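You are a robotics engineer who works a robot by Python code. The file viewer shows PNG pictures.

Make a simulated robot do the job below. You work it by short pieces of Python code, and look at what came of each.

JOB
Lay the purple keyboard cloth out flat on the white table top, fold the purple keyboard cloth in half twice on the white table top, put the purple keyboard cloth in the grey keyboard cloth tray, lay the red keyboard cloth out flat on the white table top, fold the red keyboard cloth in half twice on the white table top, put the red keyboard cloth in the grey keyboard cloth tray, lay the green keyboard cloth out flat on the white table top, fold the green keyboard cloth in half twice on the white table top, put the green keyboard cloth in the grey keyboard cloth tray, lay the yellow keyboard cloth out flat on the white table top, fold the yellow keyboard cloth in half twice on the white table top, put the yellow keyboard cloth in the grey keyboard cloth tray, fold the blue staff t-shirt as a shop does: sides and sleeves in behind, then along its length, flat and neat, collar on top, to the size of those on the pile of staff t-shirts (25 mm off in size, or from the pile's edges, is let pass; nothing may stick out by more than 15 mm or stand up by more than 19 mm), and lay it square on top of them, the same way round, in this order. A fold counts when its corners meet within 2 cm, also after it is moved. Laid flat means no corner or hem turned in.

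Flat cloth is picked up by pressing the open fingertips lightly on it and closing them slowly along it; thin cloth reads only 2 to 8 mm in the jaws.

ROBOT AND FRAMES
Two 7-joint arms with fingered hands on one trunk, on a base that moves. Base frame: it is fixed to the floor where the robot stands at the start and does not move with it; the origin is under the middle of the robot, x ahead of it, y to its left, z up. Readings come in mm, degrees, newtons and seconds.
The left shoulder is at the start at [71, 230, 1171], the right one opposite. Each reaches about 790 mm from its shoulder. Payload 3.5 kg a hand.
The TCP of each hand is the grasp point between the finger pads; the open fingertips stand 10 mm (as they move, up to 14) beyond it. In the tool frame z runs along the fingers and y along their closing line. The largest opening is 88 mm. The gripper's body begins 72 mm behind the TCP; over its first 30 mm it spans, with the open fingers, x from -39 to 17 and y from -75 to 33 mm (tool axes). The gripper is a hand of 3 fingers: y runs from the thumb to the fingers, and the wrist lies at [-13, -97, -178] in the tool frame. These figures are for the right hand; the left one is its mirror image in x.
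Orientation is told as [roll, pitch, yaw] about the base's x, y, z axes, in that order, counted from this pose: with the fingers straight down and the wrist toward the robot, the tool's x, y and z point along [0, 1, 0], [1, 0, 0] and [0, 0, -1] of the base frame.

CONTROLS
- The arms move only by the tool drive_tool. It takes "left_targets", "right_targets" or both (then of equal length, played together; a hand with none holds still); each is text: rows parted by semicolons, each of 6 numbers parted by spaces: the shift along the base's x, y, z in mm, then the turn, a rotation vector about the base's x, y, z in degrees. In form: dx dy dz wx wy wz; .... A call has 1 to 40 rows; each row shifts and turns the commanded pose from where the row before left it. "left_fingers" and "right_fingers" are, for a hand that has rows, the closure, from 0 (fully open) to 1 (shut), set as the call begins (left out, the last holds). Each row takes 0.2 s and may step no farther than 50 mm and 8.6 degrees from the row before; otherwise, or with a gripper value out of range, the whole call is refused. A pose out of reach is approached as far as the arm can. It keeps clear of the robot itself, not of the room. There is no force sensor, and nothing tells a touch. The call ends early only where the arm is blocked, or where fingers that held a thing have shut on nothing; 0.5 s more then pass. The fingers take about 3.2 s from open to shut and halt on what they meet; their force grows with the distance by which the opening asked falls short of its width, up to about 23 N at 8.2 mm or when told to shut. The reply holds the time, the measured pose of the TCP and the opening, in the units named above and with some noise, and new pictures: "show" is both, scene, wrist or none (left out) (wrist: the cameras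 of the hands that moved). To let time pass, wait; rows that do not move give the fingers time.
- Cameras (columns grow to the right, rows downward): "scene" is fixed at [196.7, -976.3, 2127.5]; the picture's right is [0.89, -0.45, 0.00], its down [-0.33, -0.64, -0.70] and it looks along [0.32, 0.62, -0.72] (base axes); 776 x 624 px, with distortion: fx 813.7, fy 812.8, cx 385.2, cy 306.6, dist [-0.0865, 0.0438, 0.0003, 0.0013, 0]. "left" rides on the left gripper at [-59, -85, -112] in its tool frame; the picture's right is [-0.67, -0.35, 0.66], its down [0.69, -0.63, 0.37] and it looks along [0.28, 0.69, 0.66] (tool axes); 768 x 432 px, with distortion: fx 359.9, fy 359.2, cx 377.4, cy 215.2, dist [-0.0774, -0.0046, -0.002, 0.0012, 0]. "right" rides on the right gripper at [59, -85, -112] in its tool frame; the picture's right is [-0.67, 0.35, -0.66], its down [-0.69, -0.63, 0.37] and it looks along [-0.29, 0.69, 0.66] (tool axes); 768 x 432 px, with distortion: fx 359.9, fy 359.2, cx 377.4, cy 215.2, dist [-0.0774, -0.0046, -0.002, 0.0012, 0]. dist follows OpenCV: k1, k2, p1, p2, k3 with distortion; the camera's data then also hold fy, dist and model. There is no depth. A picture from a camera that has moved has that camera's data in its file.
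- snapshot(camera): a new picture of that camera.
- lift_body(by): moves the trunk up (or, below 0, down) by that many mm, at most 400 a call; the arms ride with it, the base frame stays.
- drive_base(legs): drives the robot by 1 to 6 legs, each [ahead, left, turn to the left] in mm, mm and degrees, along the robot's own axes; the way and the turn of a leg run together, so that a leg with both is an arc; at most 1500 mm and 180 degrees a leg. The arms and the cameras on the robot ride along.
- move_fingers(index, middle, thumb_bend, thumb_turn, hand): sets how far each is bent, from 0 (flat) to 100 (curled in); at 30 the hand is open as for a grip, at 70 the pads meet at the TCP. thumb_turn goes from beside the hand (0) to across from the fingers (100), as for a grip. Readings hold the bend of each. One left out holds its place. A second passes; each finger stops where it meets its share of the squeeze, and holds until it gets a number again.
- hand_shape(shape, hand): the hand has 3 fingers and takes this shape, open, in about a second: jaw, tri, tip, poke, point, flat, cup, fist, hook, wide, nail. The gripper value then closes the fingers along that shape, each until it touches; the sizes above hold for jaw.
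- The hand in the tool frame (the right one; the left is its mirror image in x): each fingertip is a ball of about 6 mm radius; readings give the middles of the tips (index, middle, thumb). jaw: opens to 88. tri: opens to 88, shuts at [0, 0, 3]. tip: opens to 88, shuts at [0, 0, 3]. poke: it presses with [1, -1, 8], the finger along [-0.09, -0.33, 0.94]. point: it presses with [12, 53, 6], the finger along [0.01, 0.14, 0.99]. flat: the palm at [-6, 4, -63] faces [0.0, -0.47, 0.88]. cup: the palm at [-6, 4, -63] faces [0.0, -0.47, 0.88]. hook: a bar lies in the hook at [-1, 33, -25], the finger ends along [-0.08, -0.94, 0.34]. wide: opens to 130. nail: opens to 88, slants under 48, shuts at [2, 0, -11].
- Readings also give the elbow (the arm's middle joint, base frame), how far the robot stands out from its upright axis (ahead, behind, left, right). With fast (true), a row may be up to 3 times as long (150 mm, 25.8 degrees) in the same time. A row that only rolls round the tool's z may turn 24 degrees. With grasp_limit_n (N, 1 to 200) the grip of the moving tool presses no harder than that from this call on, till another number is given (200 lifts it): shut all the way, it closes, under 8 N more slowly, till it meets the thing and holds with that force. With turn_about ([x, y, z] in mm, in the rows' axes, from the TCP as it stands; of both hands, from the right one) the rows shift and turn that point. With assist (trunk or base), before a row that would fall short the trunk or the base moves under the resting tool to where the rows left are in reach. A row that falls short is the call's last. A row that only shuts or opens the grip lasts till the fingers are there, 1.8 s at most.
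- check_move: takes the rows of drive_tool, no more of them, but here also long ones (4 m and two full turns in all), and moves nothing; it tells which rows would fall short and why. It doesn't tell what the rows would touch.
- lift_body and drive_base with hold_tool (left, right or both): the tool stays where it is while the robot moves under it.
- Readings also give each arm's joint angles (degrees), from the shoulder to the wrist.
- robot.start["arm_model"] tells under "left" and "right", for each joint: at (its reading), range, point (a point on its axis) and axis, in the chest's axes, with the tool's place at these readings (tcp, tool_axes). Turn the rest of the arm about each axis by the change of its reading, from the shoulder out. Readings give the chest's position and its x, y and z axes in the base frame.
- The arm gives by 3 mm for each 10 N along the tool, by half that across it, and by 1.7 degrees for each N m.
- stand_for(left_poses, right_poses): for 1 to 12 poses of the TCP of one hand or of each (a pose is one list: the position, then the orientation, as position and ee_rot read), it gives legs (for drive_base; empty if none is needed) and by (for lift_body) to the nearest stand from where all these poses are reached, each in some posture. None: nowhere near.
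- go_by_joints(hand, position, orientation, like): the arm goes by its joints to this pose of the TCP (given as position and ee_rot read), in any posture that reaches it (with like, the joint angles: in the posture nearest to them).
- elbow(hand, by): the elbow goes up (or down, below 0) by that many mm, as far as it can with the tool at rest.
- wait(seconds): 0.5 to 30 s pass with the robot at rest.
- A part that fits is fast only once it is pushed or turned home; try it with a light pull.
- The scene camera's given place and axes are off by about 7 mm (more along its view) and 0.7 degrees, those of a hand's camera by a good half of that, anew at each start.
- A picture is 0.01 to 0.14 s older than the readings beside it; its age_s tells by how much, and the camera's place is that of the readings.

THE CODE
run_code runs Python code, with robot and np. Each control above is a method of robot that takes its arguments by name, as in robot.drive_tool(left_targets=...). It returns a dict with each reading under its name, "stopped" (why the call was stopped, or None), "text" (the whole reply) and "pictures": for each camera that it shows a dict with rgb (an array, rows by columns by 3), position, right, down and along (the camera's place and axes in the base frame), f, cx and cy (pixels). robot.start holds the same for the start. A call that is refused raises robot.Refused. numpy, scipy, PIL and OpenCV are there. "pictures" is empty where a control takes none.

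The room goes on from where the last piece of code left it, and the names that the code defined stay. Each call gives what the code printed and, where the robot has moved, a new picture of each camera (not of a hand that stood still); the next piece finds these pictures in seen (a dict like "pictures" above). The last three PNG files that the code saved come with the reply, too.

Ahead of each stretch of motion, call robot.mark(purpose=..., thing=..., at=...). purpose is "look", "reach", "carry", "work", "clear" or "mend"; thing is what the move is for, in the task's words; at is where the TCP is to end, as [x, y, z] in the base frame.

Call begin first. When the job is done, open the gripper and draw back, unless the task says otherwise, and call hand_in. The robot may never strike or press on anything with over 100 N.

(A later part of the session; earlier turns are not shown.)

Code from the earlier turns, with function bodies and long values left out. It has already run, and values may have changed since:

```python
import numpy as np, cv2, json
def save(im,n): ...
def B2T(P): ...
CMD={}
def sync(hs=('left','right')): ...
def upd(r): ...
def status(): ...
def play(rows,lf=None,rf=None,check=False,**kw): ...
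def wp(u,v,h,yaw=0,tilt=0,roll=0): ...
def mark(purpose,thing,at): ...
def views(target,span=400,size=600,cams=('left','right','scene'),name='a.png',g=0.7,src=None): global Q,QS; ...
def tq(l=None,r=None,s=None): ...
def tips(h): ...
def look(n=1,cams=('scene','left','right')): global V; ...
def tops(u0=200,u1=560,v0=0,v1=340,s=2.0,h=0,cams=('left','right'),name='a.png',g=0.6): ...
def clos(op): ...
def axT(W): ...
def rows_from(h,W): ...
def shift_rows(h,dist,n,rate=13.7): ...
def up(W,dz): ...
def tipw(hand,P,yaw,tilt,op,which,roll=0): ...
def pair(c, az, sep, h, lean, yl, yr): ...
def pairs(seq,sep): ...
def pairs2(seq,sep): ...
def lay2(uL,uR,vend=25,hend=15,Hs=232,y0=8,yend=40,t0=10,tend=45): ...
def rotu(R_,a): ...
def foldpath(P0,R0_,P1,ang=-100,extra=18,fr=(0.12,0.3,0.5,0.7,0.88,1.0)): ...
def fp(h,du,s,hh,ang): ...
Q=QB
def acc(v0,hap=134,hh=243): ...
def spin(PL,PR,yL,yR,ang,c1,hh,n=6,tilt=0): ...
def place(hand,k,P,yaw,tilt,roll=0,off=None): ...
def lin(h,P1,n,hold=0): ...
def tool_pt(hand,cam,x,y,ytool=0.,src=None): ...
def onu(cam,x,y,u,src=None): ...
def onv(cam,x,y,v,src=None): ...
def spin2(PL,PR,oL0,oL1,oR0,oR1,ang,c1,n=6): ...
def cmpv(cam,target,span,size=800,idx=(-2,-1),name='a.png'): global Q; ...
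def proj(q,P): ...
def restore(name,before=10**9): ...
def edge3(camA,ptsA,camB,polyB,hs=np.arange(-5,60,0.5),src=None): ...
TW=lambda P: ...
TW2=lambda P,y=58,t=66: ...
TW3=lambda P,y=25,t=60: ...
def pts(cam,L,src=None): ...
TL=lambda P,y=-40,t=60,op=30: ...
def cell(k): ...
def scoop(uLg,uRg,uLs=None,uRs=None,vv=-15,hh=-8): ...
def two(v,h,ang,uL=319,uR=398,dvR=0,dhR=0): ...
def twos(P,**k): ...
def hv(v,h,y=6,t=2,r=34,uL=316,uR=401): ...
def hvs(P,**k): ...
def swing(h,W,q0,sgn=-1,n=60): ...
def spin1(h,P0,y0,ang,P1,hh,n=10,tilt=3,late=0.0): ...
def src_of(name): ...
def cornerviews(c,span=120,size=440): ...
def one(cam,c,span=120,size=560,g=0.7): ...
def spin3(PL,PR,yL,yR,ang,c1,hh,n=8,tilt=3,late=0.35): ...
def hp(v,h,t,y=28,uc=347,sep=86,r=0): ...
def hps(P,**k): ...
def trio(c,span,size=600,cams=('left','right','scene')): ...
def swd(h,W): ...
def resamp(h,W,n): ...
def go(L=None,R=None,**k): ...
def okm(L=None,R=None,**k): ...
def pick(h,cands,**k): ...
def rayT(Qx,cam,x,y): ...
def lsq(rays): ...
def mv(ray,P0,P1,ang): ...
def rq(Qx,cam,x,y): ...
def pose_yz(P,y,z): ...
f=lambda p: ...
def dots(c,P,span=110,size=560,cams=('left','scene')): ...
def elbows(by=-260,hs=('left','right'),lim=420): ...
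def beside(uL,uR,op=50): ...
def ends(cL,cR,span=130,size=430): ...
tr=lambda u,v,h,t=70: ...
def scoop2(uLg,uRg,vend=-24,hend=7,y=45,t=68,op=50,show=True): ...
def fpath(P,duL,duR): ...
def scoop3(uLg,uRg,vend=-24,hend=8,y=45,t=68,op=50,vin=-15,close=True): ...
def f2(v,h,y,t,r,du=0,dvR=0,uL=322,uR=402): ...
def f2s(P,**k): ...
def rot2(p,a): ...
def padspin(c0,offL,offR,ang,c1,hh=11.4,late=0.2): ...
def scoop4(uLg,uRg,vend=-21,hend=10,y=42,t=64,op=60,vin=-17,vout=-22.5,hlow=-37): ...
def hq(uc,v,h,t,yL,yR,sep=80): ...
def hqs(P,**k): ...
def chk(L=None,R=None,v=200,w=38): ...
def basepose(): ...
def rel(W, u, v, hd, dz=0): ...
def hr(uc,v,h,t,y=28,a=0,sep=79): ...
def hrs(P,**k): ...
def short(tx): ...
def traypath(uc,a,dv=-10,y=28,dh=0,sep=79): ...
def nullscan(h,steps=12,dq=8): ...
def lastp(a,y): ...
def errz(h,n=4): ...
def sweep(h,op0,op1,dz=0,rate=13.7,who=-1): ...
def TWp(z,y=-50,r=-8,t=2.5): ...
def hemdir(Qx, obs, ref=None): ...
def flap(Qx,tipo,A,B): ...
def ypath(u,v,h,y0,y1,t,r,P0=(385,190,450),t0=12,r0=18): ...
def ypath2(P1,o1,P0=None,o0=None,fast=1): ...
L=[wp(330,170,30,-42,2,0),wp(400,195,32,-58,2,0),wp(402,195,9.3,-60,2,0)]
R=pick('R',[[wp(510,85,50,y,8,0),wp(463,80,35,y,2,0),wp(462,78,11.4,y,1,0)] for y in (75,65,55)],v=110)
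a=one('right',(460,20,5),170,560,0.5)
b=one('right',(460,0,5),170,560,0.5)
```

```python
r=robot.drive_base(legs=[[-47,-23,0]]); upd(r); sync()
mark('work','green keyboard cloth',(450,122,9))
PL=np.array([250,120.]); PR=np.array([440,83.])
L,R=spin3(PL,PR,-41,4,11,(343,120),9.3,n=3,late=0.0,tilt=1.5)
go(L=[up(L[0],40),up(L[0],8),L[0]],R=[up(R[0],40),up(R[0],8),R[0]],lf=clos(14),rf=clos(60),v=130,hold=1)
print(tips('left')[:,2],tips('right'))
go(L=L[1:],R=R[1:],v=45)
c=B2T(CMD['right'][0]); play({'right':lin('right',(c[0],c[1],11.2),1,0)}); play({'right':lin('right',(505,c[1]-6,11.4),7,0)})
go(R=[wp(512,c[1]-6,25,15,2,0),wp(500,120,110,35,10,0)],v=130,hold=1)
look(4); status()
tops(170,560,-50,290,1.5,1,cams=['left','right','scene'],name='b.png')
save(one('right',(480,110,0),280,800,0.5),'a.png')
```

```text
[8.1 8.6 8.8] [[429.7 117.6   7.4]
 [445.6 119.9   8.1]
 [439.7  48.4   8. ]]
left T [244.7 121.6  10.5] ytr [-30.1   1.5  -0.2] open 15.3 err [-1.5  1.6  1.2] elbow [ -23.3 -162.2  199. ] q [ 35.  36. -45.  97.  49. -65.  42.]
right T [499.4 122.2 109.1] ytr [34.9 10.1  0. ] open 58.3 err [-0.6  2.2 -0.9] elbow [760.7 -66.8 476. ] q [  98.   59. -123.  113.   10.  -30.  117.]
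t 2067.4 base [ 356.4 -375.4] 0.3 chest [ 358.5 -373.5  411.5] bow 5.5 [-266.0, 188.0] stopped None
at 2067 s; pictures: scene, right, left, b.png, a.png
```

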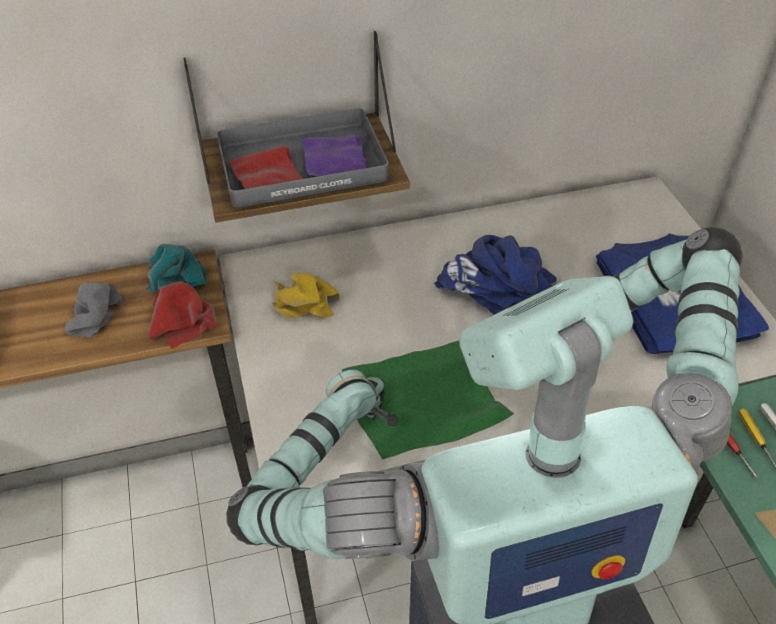

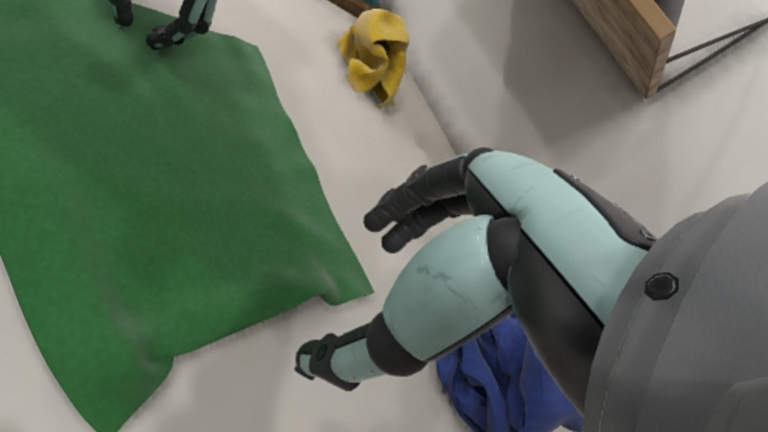

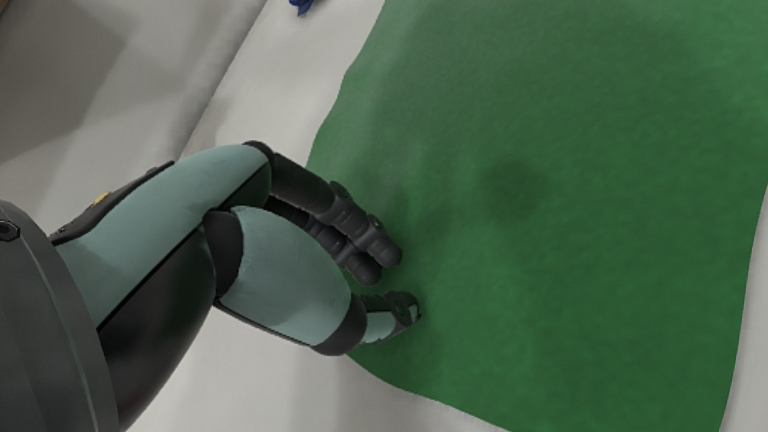

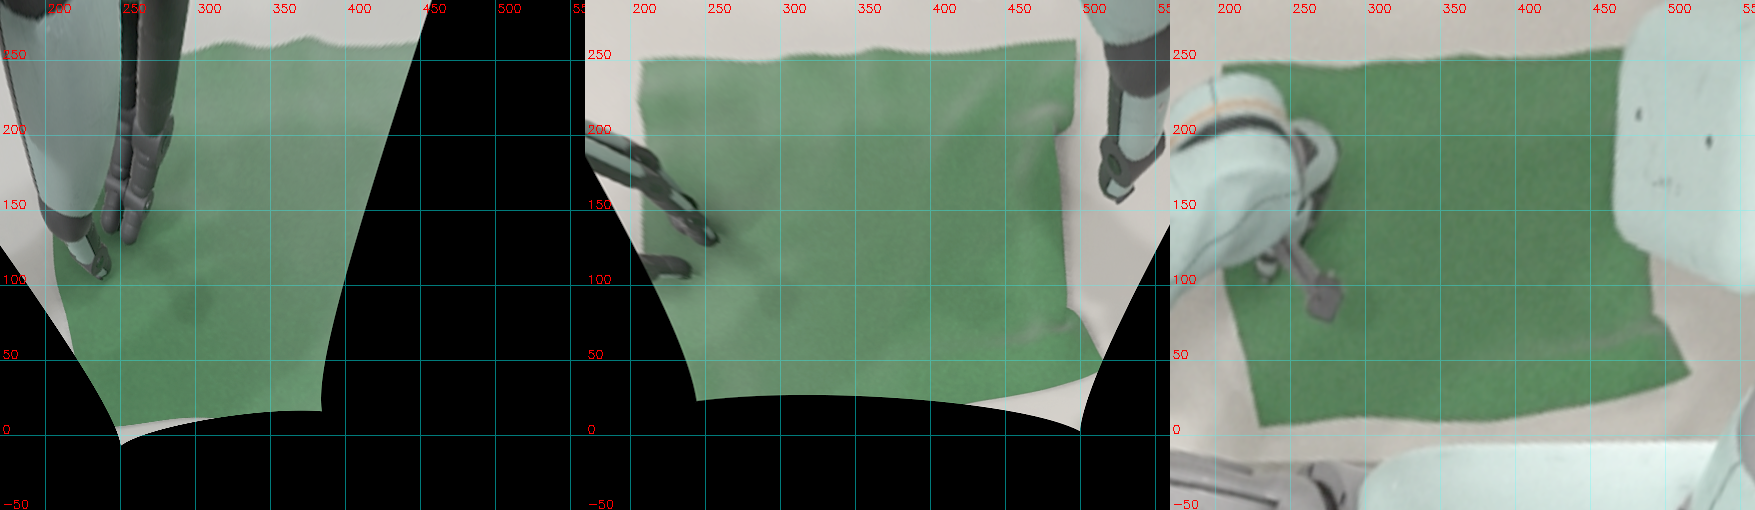

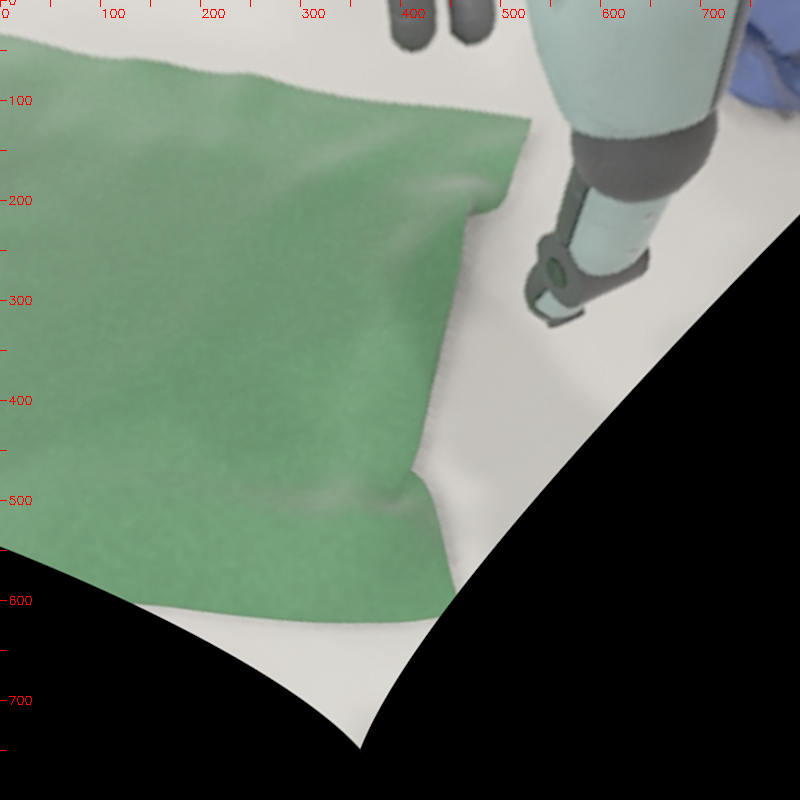

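```python
sync(); mark('mend','green keyboard cloth',(490,250,9))
R=pick('R',[[wp(492,235,55,y,3,0),wp(490,249,20,y,1.5,0),wp(490,249,9.0,y,1.5,0)] for y in (15,25,5)],v=130)
L=pick('L',[[wp(250,118,35,-32,2,0),wp(400,75,60,-45,3,0),wp(503,54,30,y,2,0),wp(505,53,9.0,y,1.5,0)] for y in (-45,-55,-35)],v=150)
go(L=L,R=R,lf=clos(3),rf=clos(3),v=150,hold=3); print(tips('left'),tips('right'))
look(2); a=np.hstack([one('left',(500,110,0),240,600,0.5),one('right',(495,190,0),240,600,0.5)])
play({'left':lin('left',(512,26,9.0),6,2)})
look(2); b=np.hstack([one('left',(500,110,0),240,600,0.5),one('right',(495,190,0),240,600,0.5)]); status()
save(np.vstack([a,b]),'a.png')
```

```text
[[513.6  54.4   8.1]
 [504.8  64.3   7.6]
 [499.6  46.8   7.3]] [[483.9 254.4   8.6]
 [496.6 258.2   8.4]
 [492.  242.    9.5]]
left T [512.5  26.4  10.9] ytr [-44.8   1.6   0. ] open 2.6 err [0.5 0.4 1.9] elbow [ 162.2 -135.7  176. ] q [ 44.   2. -61.  83.  36. -75.  53.]
right T [490.1 249.2  11.8] ytr [15.3  1.4  0.1] open 2.9 err [0.1 0.2 2.8] elbow [628.1 -13.8 401. ] q [  92.   28. -132.   65.   50.  -16.  101.]
t 2072.8 base [ 356.4 -375.4] 0.3 chest [ 358.3 -373.4  409.7] bow 5.6 [-266.0, 188.0] stopped None
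at 2073 s; pictures: scene, right, left, a.png
```

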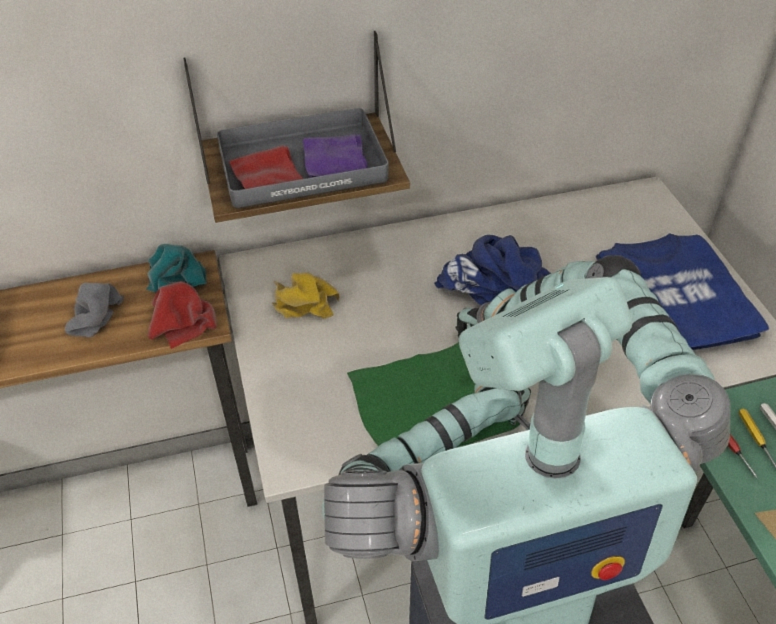

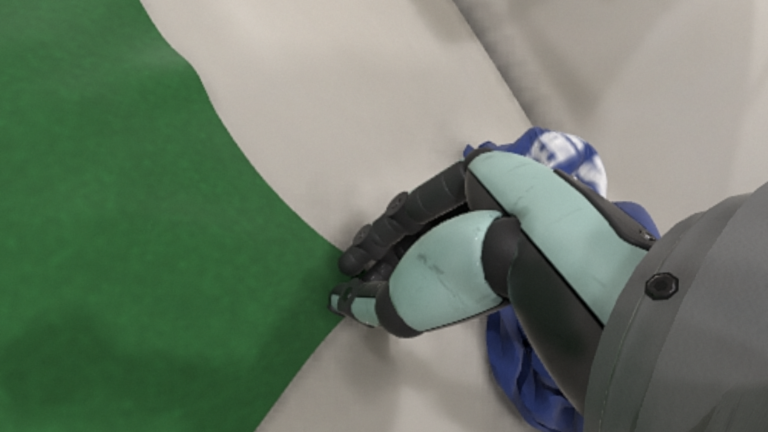

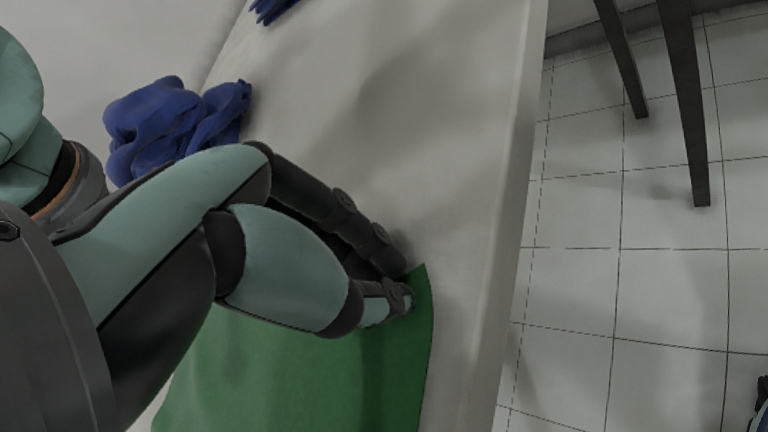

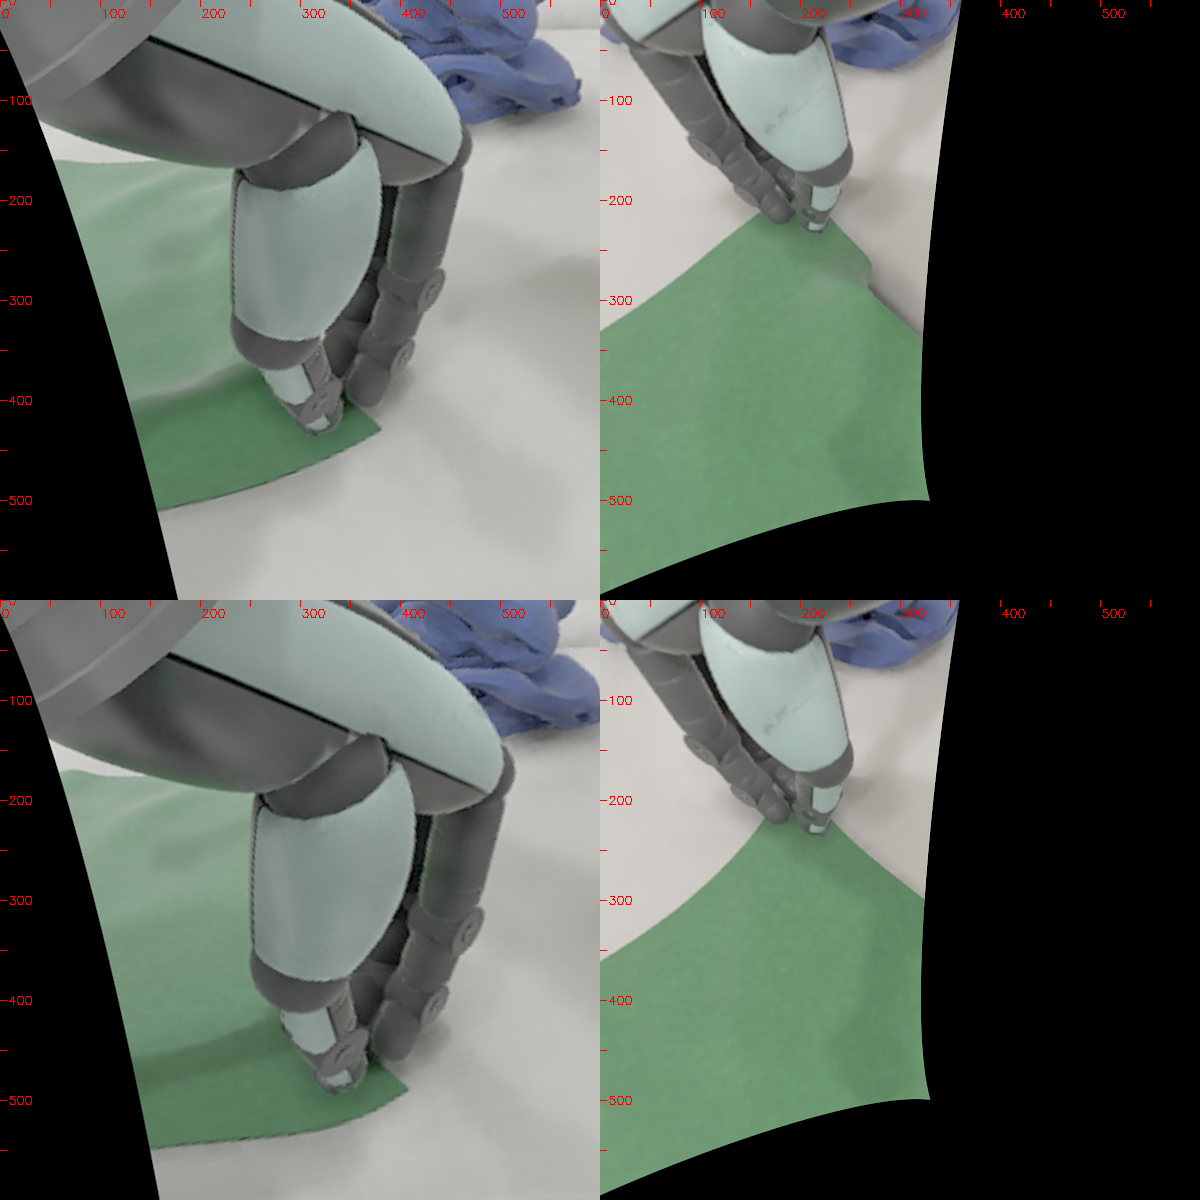

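```python
mark('clear','green keyboard cloth',(510,125,115))
go(L=[up(CMD['left'],25),wp(400,50,70,-42,5,0),wp(250,80,110,-35,10,0)],R=[up(CMD['right'],25),wp(510,200,70,25,5,0),wp(520,130,110,40,10,0)],lf=clos(14),rf=clos(14),v=150,hold=1)
look(4); status()
tops(170,560,-50,290,1.5,1,cams=['left','right','scene'],name='b.png')
save(one('right',(490,130,0),280,800,0.5),'a.png')
```

```text
left T [250.9  80.3 108.1] ytr [-34.7  10.   -0.1] open 15.4 err [ 0.9  0.3 -1.9] elbow [ -61.  -182.3  213. ] q [ 31.  44. -38. 120.  52. -73.  47.]
right T [520.3 129.3 110.1] ytr [40.2  9.8 -0.1] open 15.5 err [ 0.3 -0.7  0.1] elbow [795.3 -90.3 451. ] q [  89.   66. -112.  110.   22.  -20.   87.]
t 2076.3 base [ 356.4 -375.4] 0.3 chest [ 358.4 -372.5  410.1] bow 5.6 [-266.0, 188.0] stopped None
at 2076 s; pictures: scene, right, left, b.png, a.png
```

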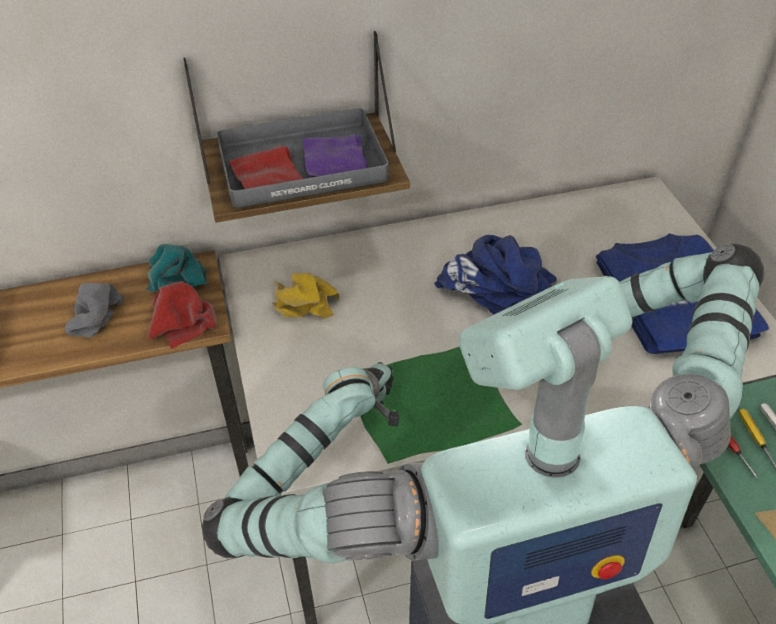

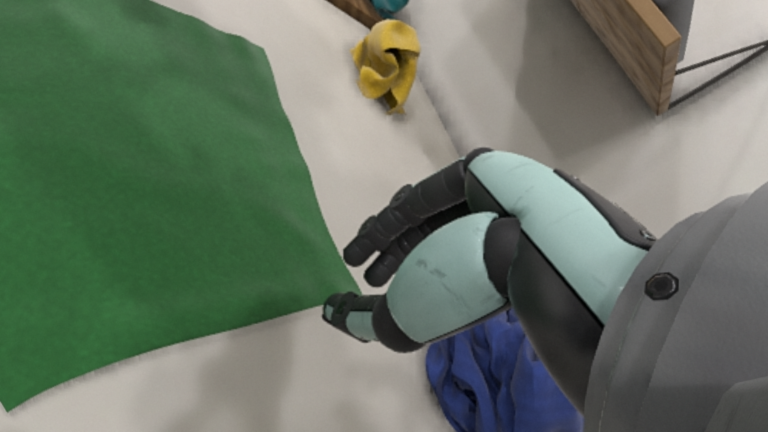

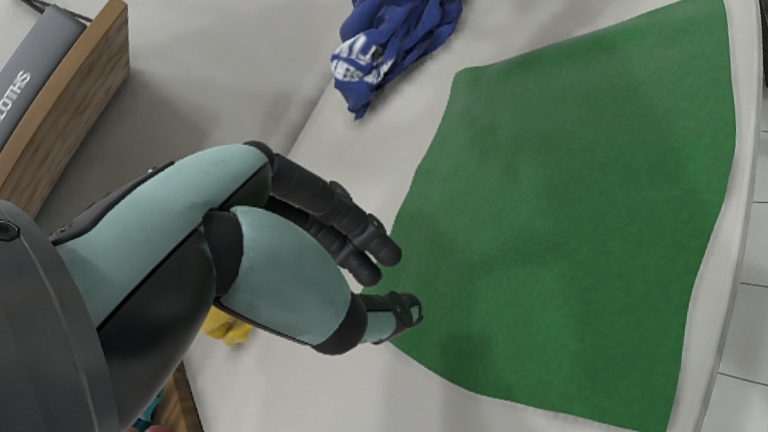

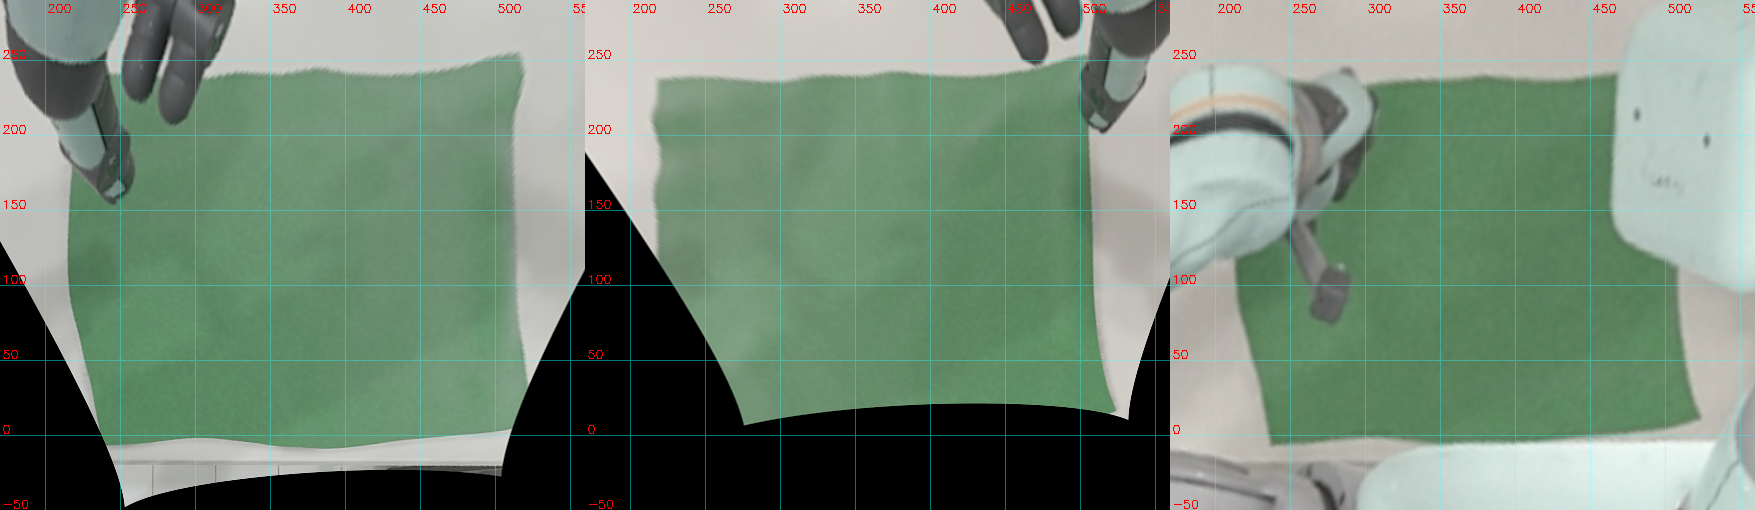

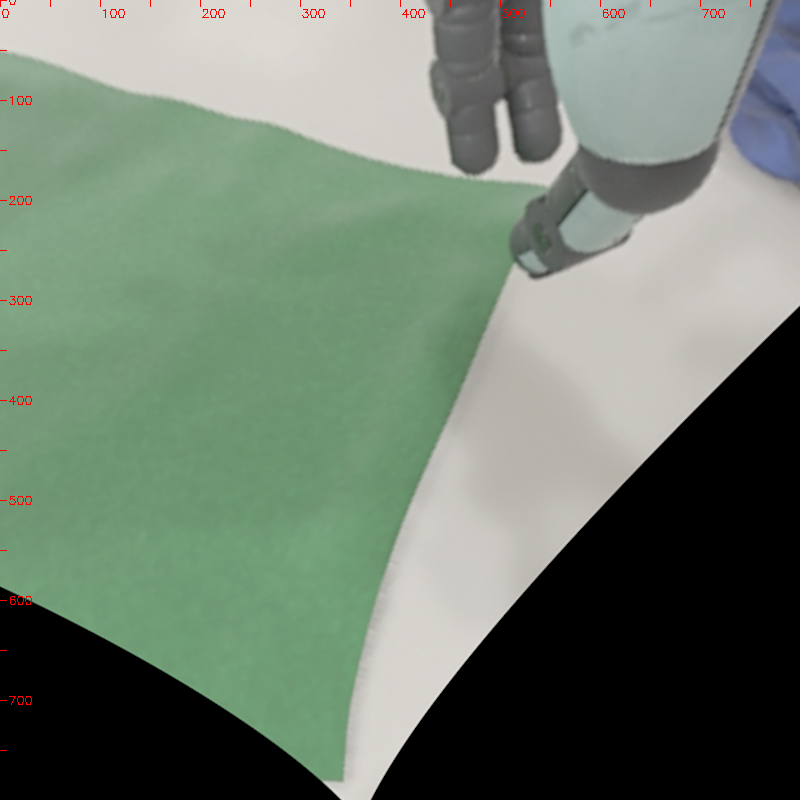

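```python
upd(robot.wait(seconds=1.5))
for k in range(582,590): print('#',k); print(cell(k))
```

```text
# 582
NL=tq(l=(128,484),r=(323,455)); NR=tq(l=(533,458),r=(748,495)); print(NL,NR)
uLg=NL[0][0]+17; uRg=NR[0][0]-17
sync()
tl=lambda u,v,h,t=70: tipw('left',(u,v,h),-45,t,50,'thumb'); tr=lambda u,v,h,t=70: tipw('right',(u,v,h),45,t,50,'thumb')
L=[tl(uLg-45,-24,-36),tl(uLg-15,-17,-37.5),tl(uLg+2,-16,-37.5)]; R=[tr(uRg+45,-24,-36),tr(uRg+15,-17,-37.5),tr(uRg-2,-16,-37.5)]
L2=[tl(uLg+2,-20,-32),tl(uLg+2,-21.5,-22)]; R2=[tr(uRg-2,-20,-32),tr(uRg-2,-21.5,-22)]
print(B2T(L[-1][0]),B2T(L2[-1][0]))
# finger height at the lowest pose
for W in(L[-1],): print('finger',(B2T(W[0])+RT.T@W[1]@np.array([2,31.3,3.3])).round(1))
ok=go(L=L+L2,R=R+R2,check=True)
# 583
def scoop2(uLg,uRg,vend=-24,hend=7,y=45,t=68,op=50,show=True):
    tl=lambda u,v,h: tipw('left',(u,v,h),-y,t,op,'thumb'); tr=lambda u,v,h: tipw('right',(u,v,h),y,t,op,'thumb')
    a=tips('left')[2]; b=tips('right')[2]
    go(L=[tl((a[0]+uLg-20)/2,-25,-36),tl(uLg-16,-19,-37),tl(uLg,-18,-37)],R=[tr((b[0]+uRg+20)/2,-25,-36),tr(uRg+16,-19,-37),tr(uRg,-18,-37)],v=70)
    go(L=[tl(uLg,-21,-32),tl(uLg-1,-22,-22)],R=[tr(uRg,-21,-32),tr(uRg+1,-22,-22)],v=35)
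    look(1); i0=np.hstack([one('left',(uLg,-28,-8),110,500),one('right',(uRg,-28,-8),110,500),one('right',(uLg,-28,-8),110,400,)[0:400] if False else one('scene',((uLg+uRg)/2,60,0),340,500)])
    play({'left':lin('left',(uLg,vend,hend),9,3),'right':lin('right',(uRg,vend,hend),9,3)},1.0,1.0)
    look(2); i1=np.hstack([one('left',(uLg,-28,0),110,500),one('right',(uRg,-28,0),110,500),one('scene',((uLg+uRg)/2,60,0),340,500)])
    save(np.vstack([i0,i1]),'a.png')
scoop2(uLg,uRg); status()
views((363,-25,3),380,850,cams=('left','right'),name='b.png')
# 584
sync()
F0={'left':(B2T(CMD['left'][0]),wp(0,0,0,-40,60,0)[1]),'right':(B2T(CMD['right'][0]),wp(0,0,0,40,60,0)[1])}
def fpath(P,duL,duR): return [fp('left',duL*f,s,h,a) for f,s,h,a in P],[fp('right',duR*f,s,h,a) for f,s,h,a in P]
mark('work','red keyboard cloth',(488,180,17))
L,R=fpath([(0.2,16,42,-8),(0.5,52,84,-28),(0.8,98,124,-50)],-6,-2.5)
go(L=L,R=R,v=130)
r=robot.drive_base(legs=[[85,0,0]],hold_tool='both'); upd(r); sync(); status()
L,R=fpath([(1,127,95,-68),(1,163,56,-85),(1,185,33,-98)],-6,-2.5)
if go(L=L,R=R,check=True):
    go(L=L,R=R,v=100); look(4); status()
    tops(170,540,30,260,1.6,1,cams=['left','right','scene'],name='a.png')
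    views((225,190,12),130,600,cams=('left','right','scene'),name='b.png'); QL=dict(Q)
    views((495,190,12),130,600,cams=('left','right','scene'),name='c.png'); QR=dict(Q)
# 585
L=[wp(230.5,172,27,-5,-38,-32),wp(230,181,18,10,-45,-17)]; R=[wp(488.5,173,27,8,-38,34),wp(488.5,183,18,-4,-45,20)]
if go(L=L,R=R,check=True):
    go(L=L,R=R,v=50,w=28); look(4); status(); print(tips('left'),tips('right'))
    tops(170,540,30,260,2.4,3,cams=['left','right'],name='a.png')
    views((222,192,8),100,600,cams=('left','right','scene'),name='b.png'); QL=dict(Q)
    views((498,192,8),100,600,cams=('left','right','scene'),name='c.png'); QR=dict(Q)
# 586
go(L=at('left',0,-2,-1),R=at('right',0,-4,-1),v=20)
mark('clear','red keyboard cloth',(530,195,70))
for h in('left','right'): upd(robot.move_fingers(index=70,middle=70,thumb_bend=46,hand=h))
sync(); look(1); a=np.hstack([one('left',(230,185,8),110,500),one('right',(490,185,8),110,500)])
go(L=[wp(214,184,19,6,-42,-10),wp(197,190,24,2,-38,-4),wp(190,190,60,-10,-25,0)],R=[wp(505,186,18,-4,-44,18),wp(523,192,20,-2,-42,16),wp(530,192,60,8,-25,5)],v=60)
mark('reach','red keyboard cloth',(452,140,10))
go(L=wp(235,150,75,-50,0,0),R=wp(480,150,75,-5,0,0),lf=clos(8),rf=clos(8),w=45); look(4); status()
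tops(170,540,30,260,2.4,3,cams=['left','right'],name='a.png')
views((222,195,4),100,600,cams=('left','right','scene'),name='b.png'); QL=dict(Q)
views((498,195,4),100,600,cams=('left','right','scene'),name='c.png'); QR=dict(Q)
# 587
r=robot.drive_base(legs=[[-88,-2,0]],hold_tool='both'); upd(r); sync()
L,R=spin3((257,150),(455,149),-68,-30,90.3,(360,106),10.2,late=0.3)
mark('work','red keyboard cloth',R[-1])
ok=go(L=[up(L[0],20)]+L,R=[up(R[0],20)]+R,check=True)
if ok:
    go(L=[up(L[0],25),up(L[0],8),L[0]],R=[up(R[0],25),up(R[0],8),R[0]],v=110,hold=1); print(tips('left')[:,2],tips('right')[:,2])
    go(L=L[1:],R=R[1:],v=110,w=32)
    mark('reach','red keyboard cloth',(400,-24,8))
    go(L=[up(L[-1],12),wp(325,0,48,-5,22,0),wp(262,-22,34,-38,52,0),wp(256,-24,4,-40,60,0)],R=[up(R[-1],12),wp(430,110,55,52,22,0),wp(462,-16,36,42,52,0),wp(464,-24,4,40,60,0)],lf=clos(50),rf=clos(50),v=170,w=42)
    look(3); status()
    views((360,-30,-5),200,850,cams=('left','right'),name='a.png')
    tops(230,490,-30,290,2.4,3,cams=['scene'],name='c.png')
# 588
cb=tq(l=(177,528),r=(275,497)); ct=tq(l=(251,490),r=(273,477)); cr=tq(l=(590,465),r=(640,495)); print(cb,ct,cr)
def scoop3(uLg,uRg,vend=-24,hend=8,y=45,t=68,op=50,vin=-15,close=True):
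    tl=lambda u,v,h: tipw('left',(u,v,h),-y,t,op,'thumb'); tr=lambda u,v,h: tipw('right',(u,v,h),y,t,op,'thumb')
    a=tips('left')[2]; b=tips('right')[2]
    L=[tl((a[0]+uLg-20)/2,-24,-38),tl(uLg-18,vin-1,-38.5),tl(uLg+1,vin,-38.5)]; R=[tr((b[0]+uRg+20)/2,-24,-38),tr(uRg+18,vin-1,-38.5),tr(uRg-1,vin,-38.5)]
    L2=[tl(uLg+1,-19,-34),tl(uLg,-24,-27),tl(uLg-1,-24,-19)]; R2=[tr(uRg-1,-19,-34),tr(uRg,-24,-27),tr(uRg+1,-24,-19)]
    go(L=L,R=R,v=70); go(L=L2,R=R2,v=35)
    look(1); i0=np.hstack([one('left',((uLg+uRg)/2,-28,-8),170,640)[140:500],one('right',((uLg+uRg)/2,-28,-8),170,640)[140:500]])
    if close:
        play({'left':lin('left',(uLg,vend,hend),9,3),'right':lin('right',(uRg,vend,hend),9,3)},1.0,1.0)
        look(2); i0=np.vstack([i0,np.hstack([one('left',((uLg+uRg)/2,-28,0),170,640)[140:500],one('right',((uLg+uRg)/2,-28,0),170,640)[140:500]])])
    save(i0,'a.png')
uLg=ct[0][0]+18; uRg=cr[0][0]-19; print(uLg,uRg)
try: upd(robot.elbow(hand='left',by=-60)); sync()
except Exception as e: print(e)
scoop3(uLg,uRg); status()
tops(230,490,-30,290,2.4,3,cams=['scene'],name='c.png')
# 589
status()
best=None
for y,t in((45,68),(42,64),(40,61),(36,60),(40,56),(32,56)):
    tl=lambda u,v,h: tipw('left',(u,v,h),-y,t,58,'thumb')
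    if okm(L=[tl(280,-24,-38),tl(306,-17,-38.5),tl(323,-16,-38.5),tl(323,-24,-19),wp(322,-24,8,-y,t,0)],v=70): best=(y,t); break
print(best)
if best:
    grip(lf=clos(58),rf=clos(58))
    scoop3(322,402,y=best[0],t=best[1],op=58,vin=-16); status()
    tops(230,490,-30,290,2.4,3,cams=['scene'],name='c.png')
at 2078 s; pictures: scene
```

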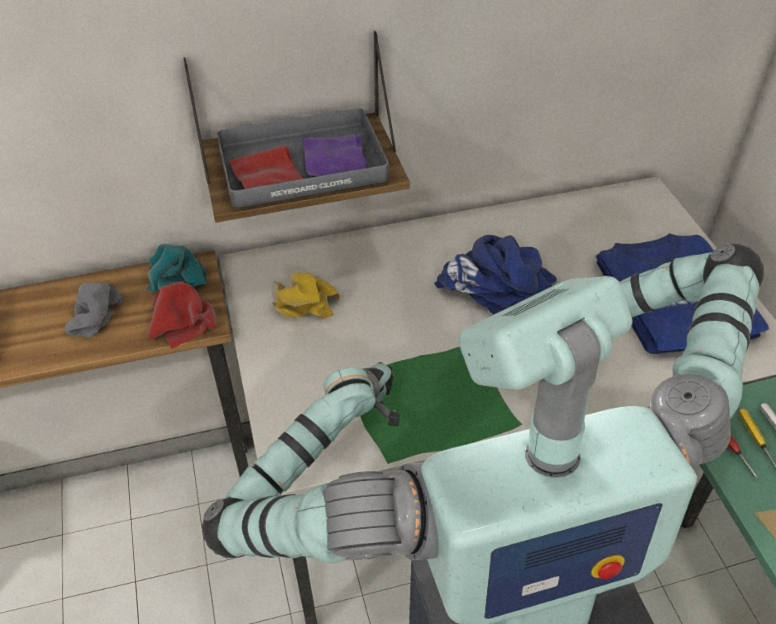

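```python
sync(); mark('work','green keyboard cloth',(470,25,9))
PL=np.array([255,62.]); PR=np.array([485,77.])
L,R=spin3(PL,PR,-36,38,-3.7,(354.3,25),9.3,n=2,late=0.0)
go(L=up(L[0],35),R=up(R[0],35),v=150); elbows(by=-240,lim=300)
go(L=[up(L[0],8),L[0]],R=[up(R[0],8),R[0]],v=90,hold=1)
go(L=L[1:],R=R[1:],v=60)
mark('reach','green keyboard cloth',(490,-24,8))
beside(215,505); look(3); status()
views((360,-35,-8),380,850,cams=('left','right'),name='a.png')
tops(170,540,-30,290,2,1,cams=['scene'],name='c.png')
```

```text
[(np.float64(197.0), array([ 29.,  40., -44., 114.,  50., -72.,  44.])), (np.float64(168.0), array([ 22.,  34., -30., 111.,  56., -76.,  28.]))]
left T [172.6 -23.9   3.8] ytr [-39.7  59.8  -0.3] open 49.4 err [-0.4  0.1 -0.2] elbow [ -71.3 -382.7  175. ] q [ -9.  42. -34.  95.  -0.  44.   4.]
right T [546.4 -24.2   4.9] ytr [39.1 60.   0.6] open 48.8 err [-0.6 -0.2  0.9] elbow [ 806.2 -362.8  189. ] q [ -6.  47. -41.  95.  12.  47.  -7.]
t 2087.1 base [ 356.4 -375.4] 0.3 chest [ 358.2 -375.   410.1] bow 5.5 [-266.0, 188.0] stopped None
at 2087 s; pictures: scene, right, left, a.png, c.png
```

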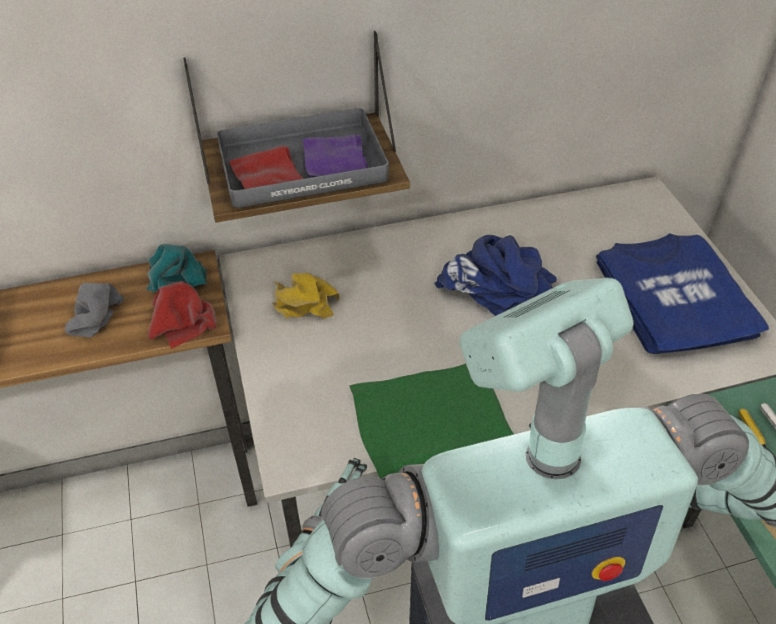

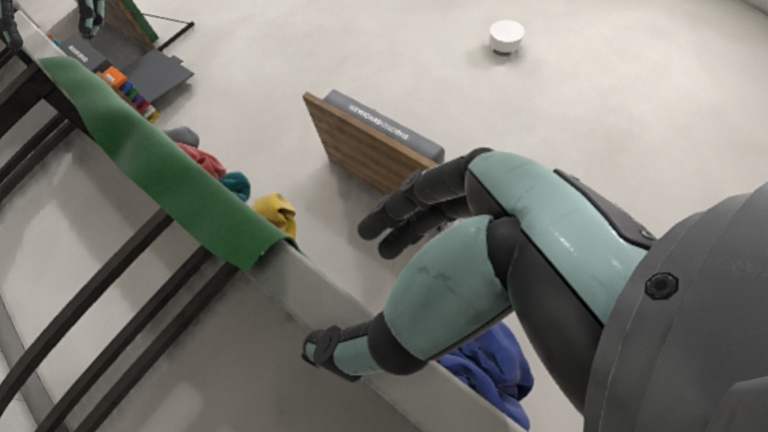

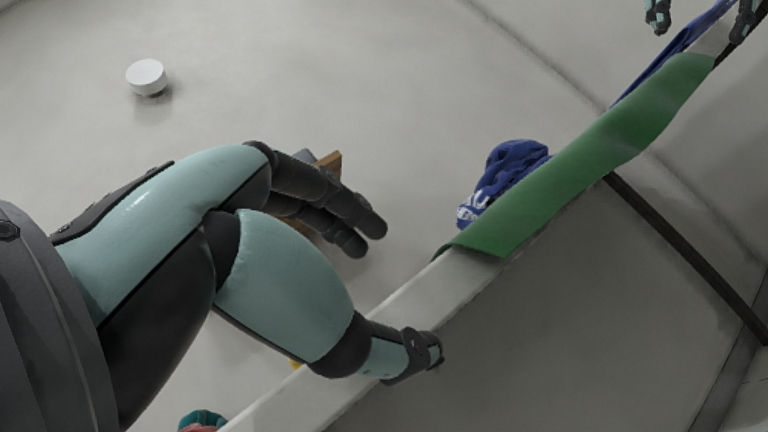

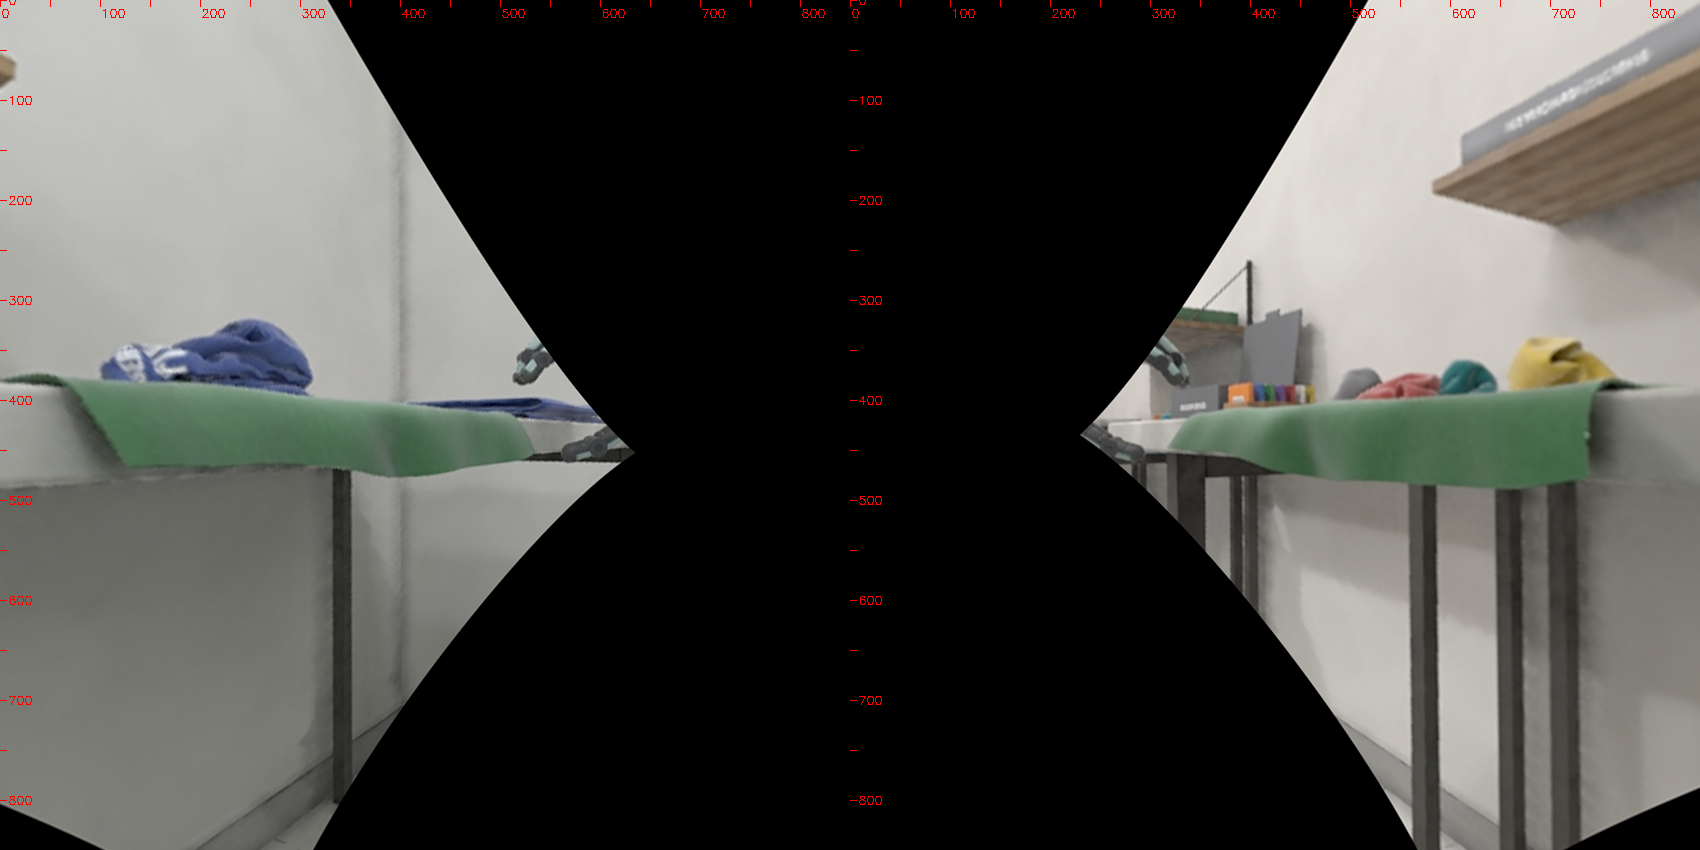

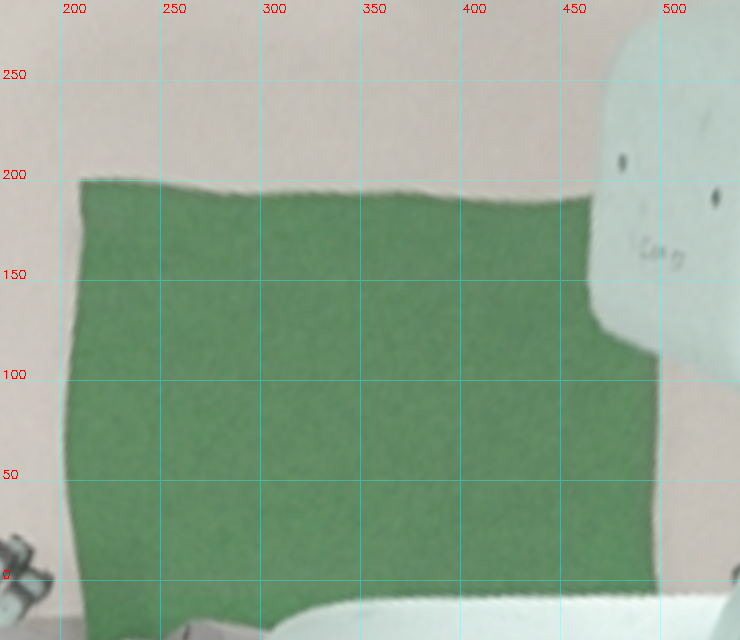

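```python
NL=tq(l=(127,465),r=(318,450)); NR=tq(l=(535,457),r=(738,478)); print(NL,NR)
uLg=NL[0][0]+17; uRg=NR[0][0]-17; print(uLg,uRg)
sync(); scoop2(uLg,uRg); status()
views((360,-25,3),380,850,cams=('left','right'),name='b.png')
```

```text
(array([219. , -32.8, -21.8]), [1.4, 1.4]) (array([504.5, -32.2, -24.2]), [2.2, 2.2])
235.96049985820804 487.5181578729919
left T [236.3 -24.2   7.6] ytr [-45.2  68.4   0.1] open 0.0 err [ 0.4 -0.2  0.6] elbow [ -36.1 -360.   148. ] q [ -4.  34. -39.  88.  -7.  54.  -1.]
right T [487.7 -23.1   6.8] ytr [45.6 67.9 -0.8] open 0.0 err [ 0.2  0.9 -0.2] elbow [ 773.9 -339.9  161. ] q [ -0.  39. -46.  89.   4.  56.  -9.]
t 2093.0 base [ 356.4 -375.4] 0.3 chest [ 358.4 -375.1  410.1] bow 5.5 [-266.0, 188.0] stopped None
at 2093 s; pictures: scene, right, left, a.png, b.png
```

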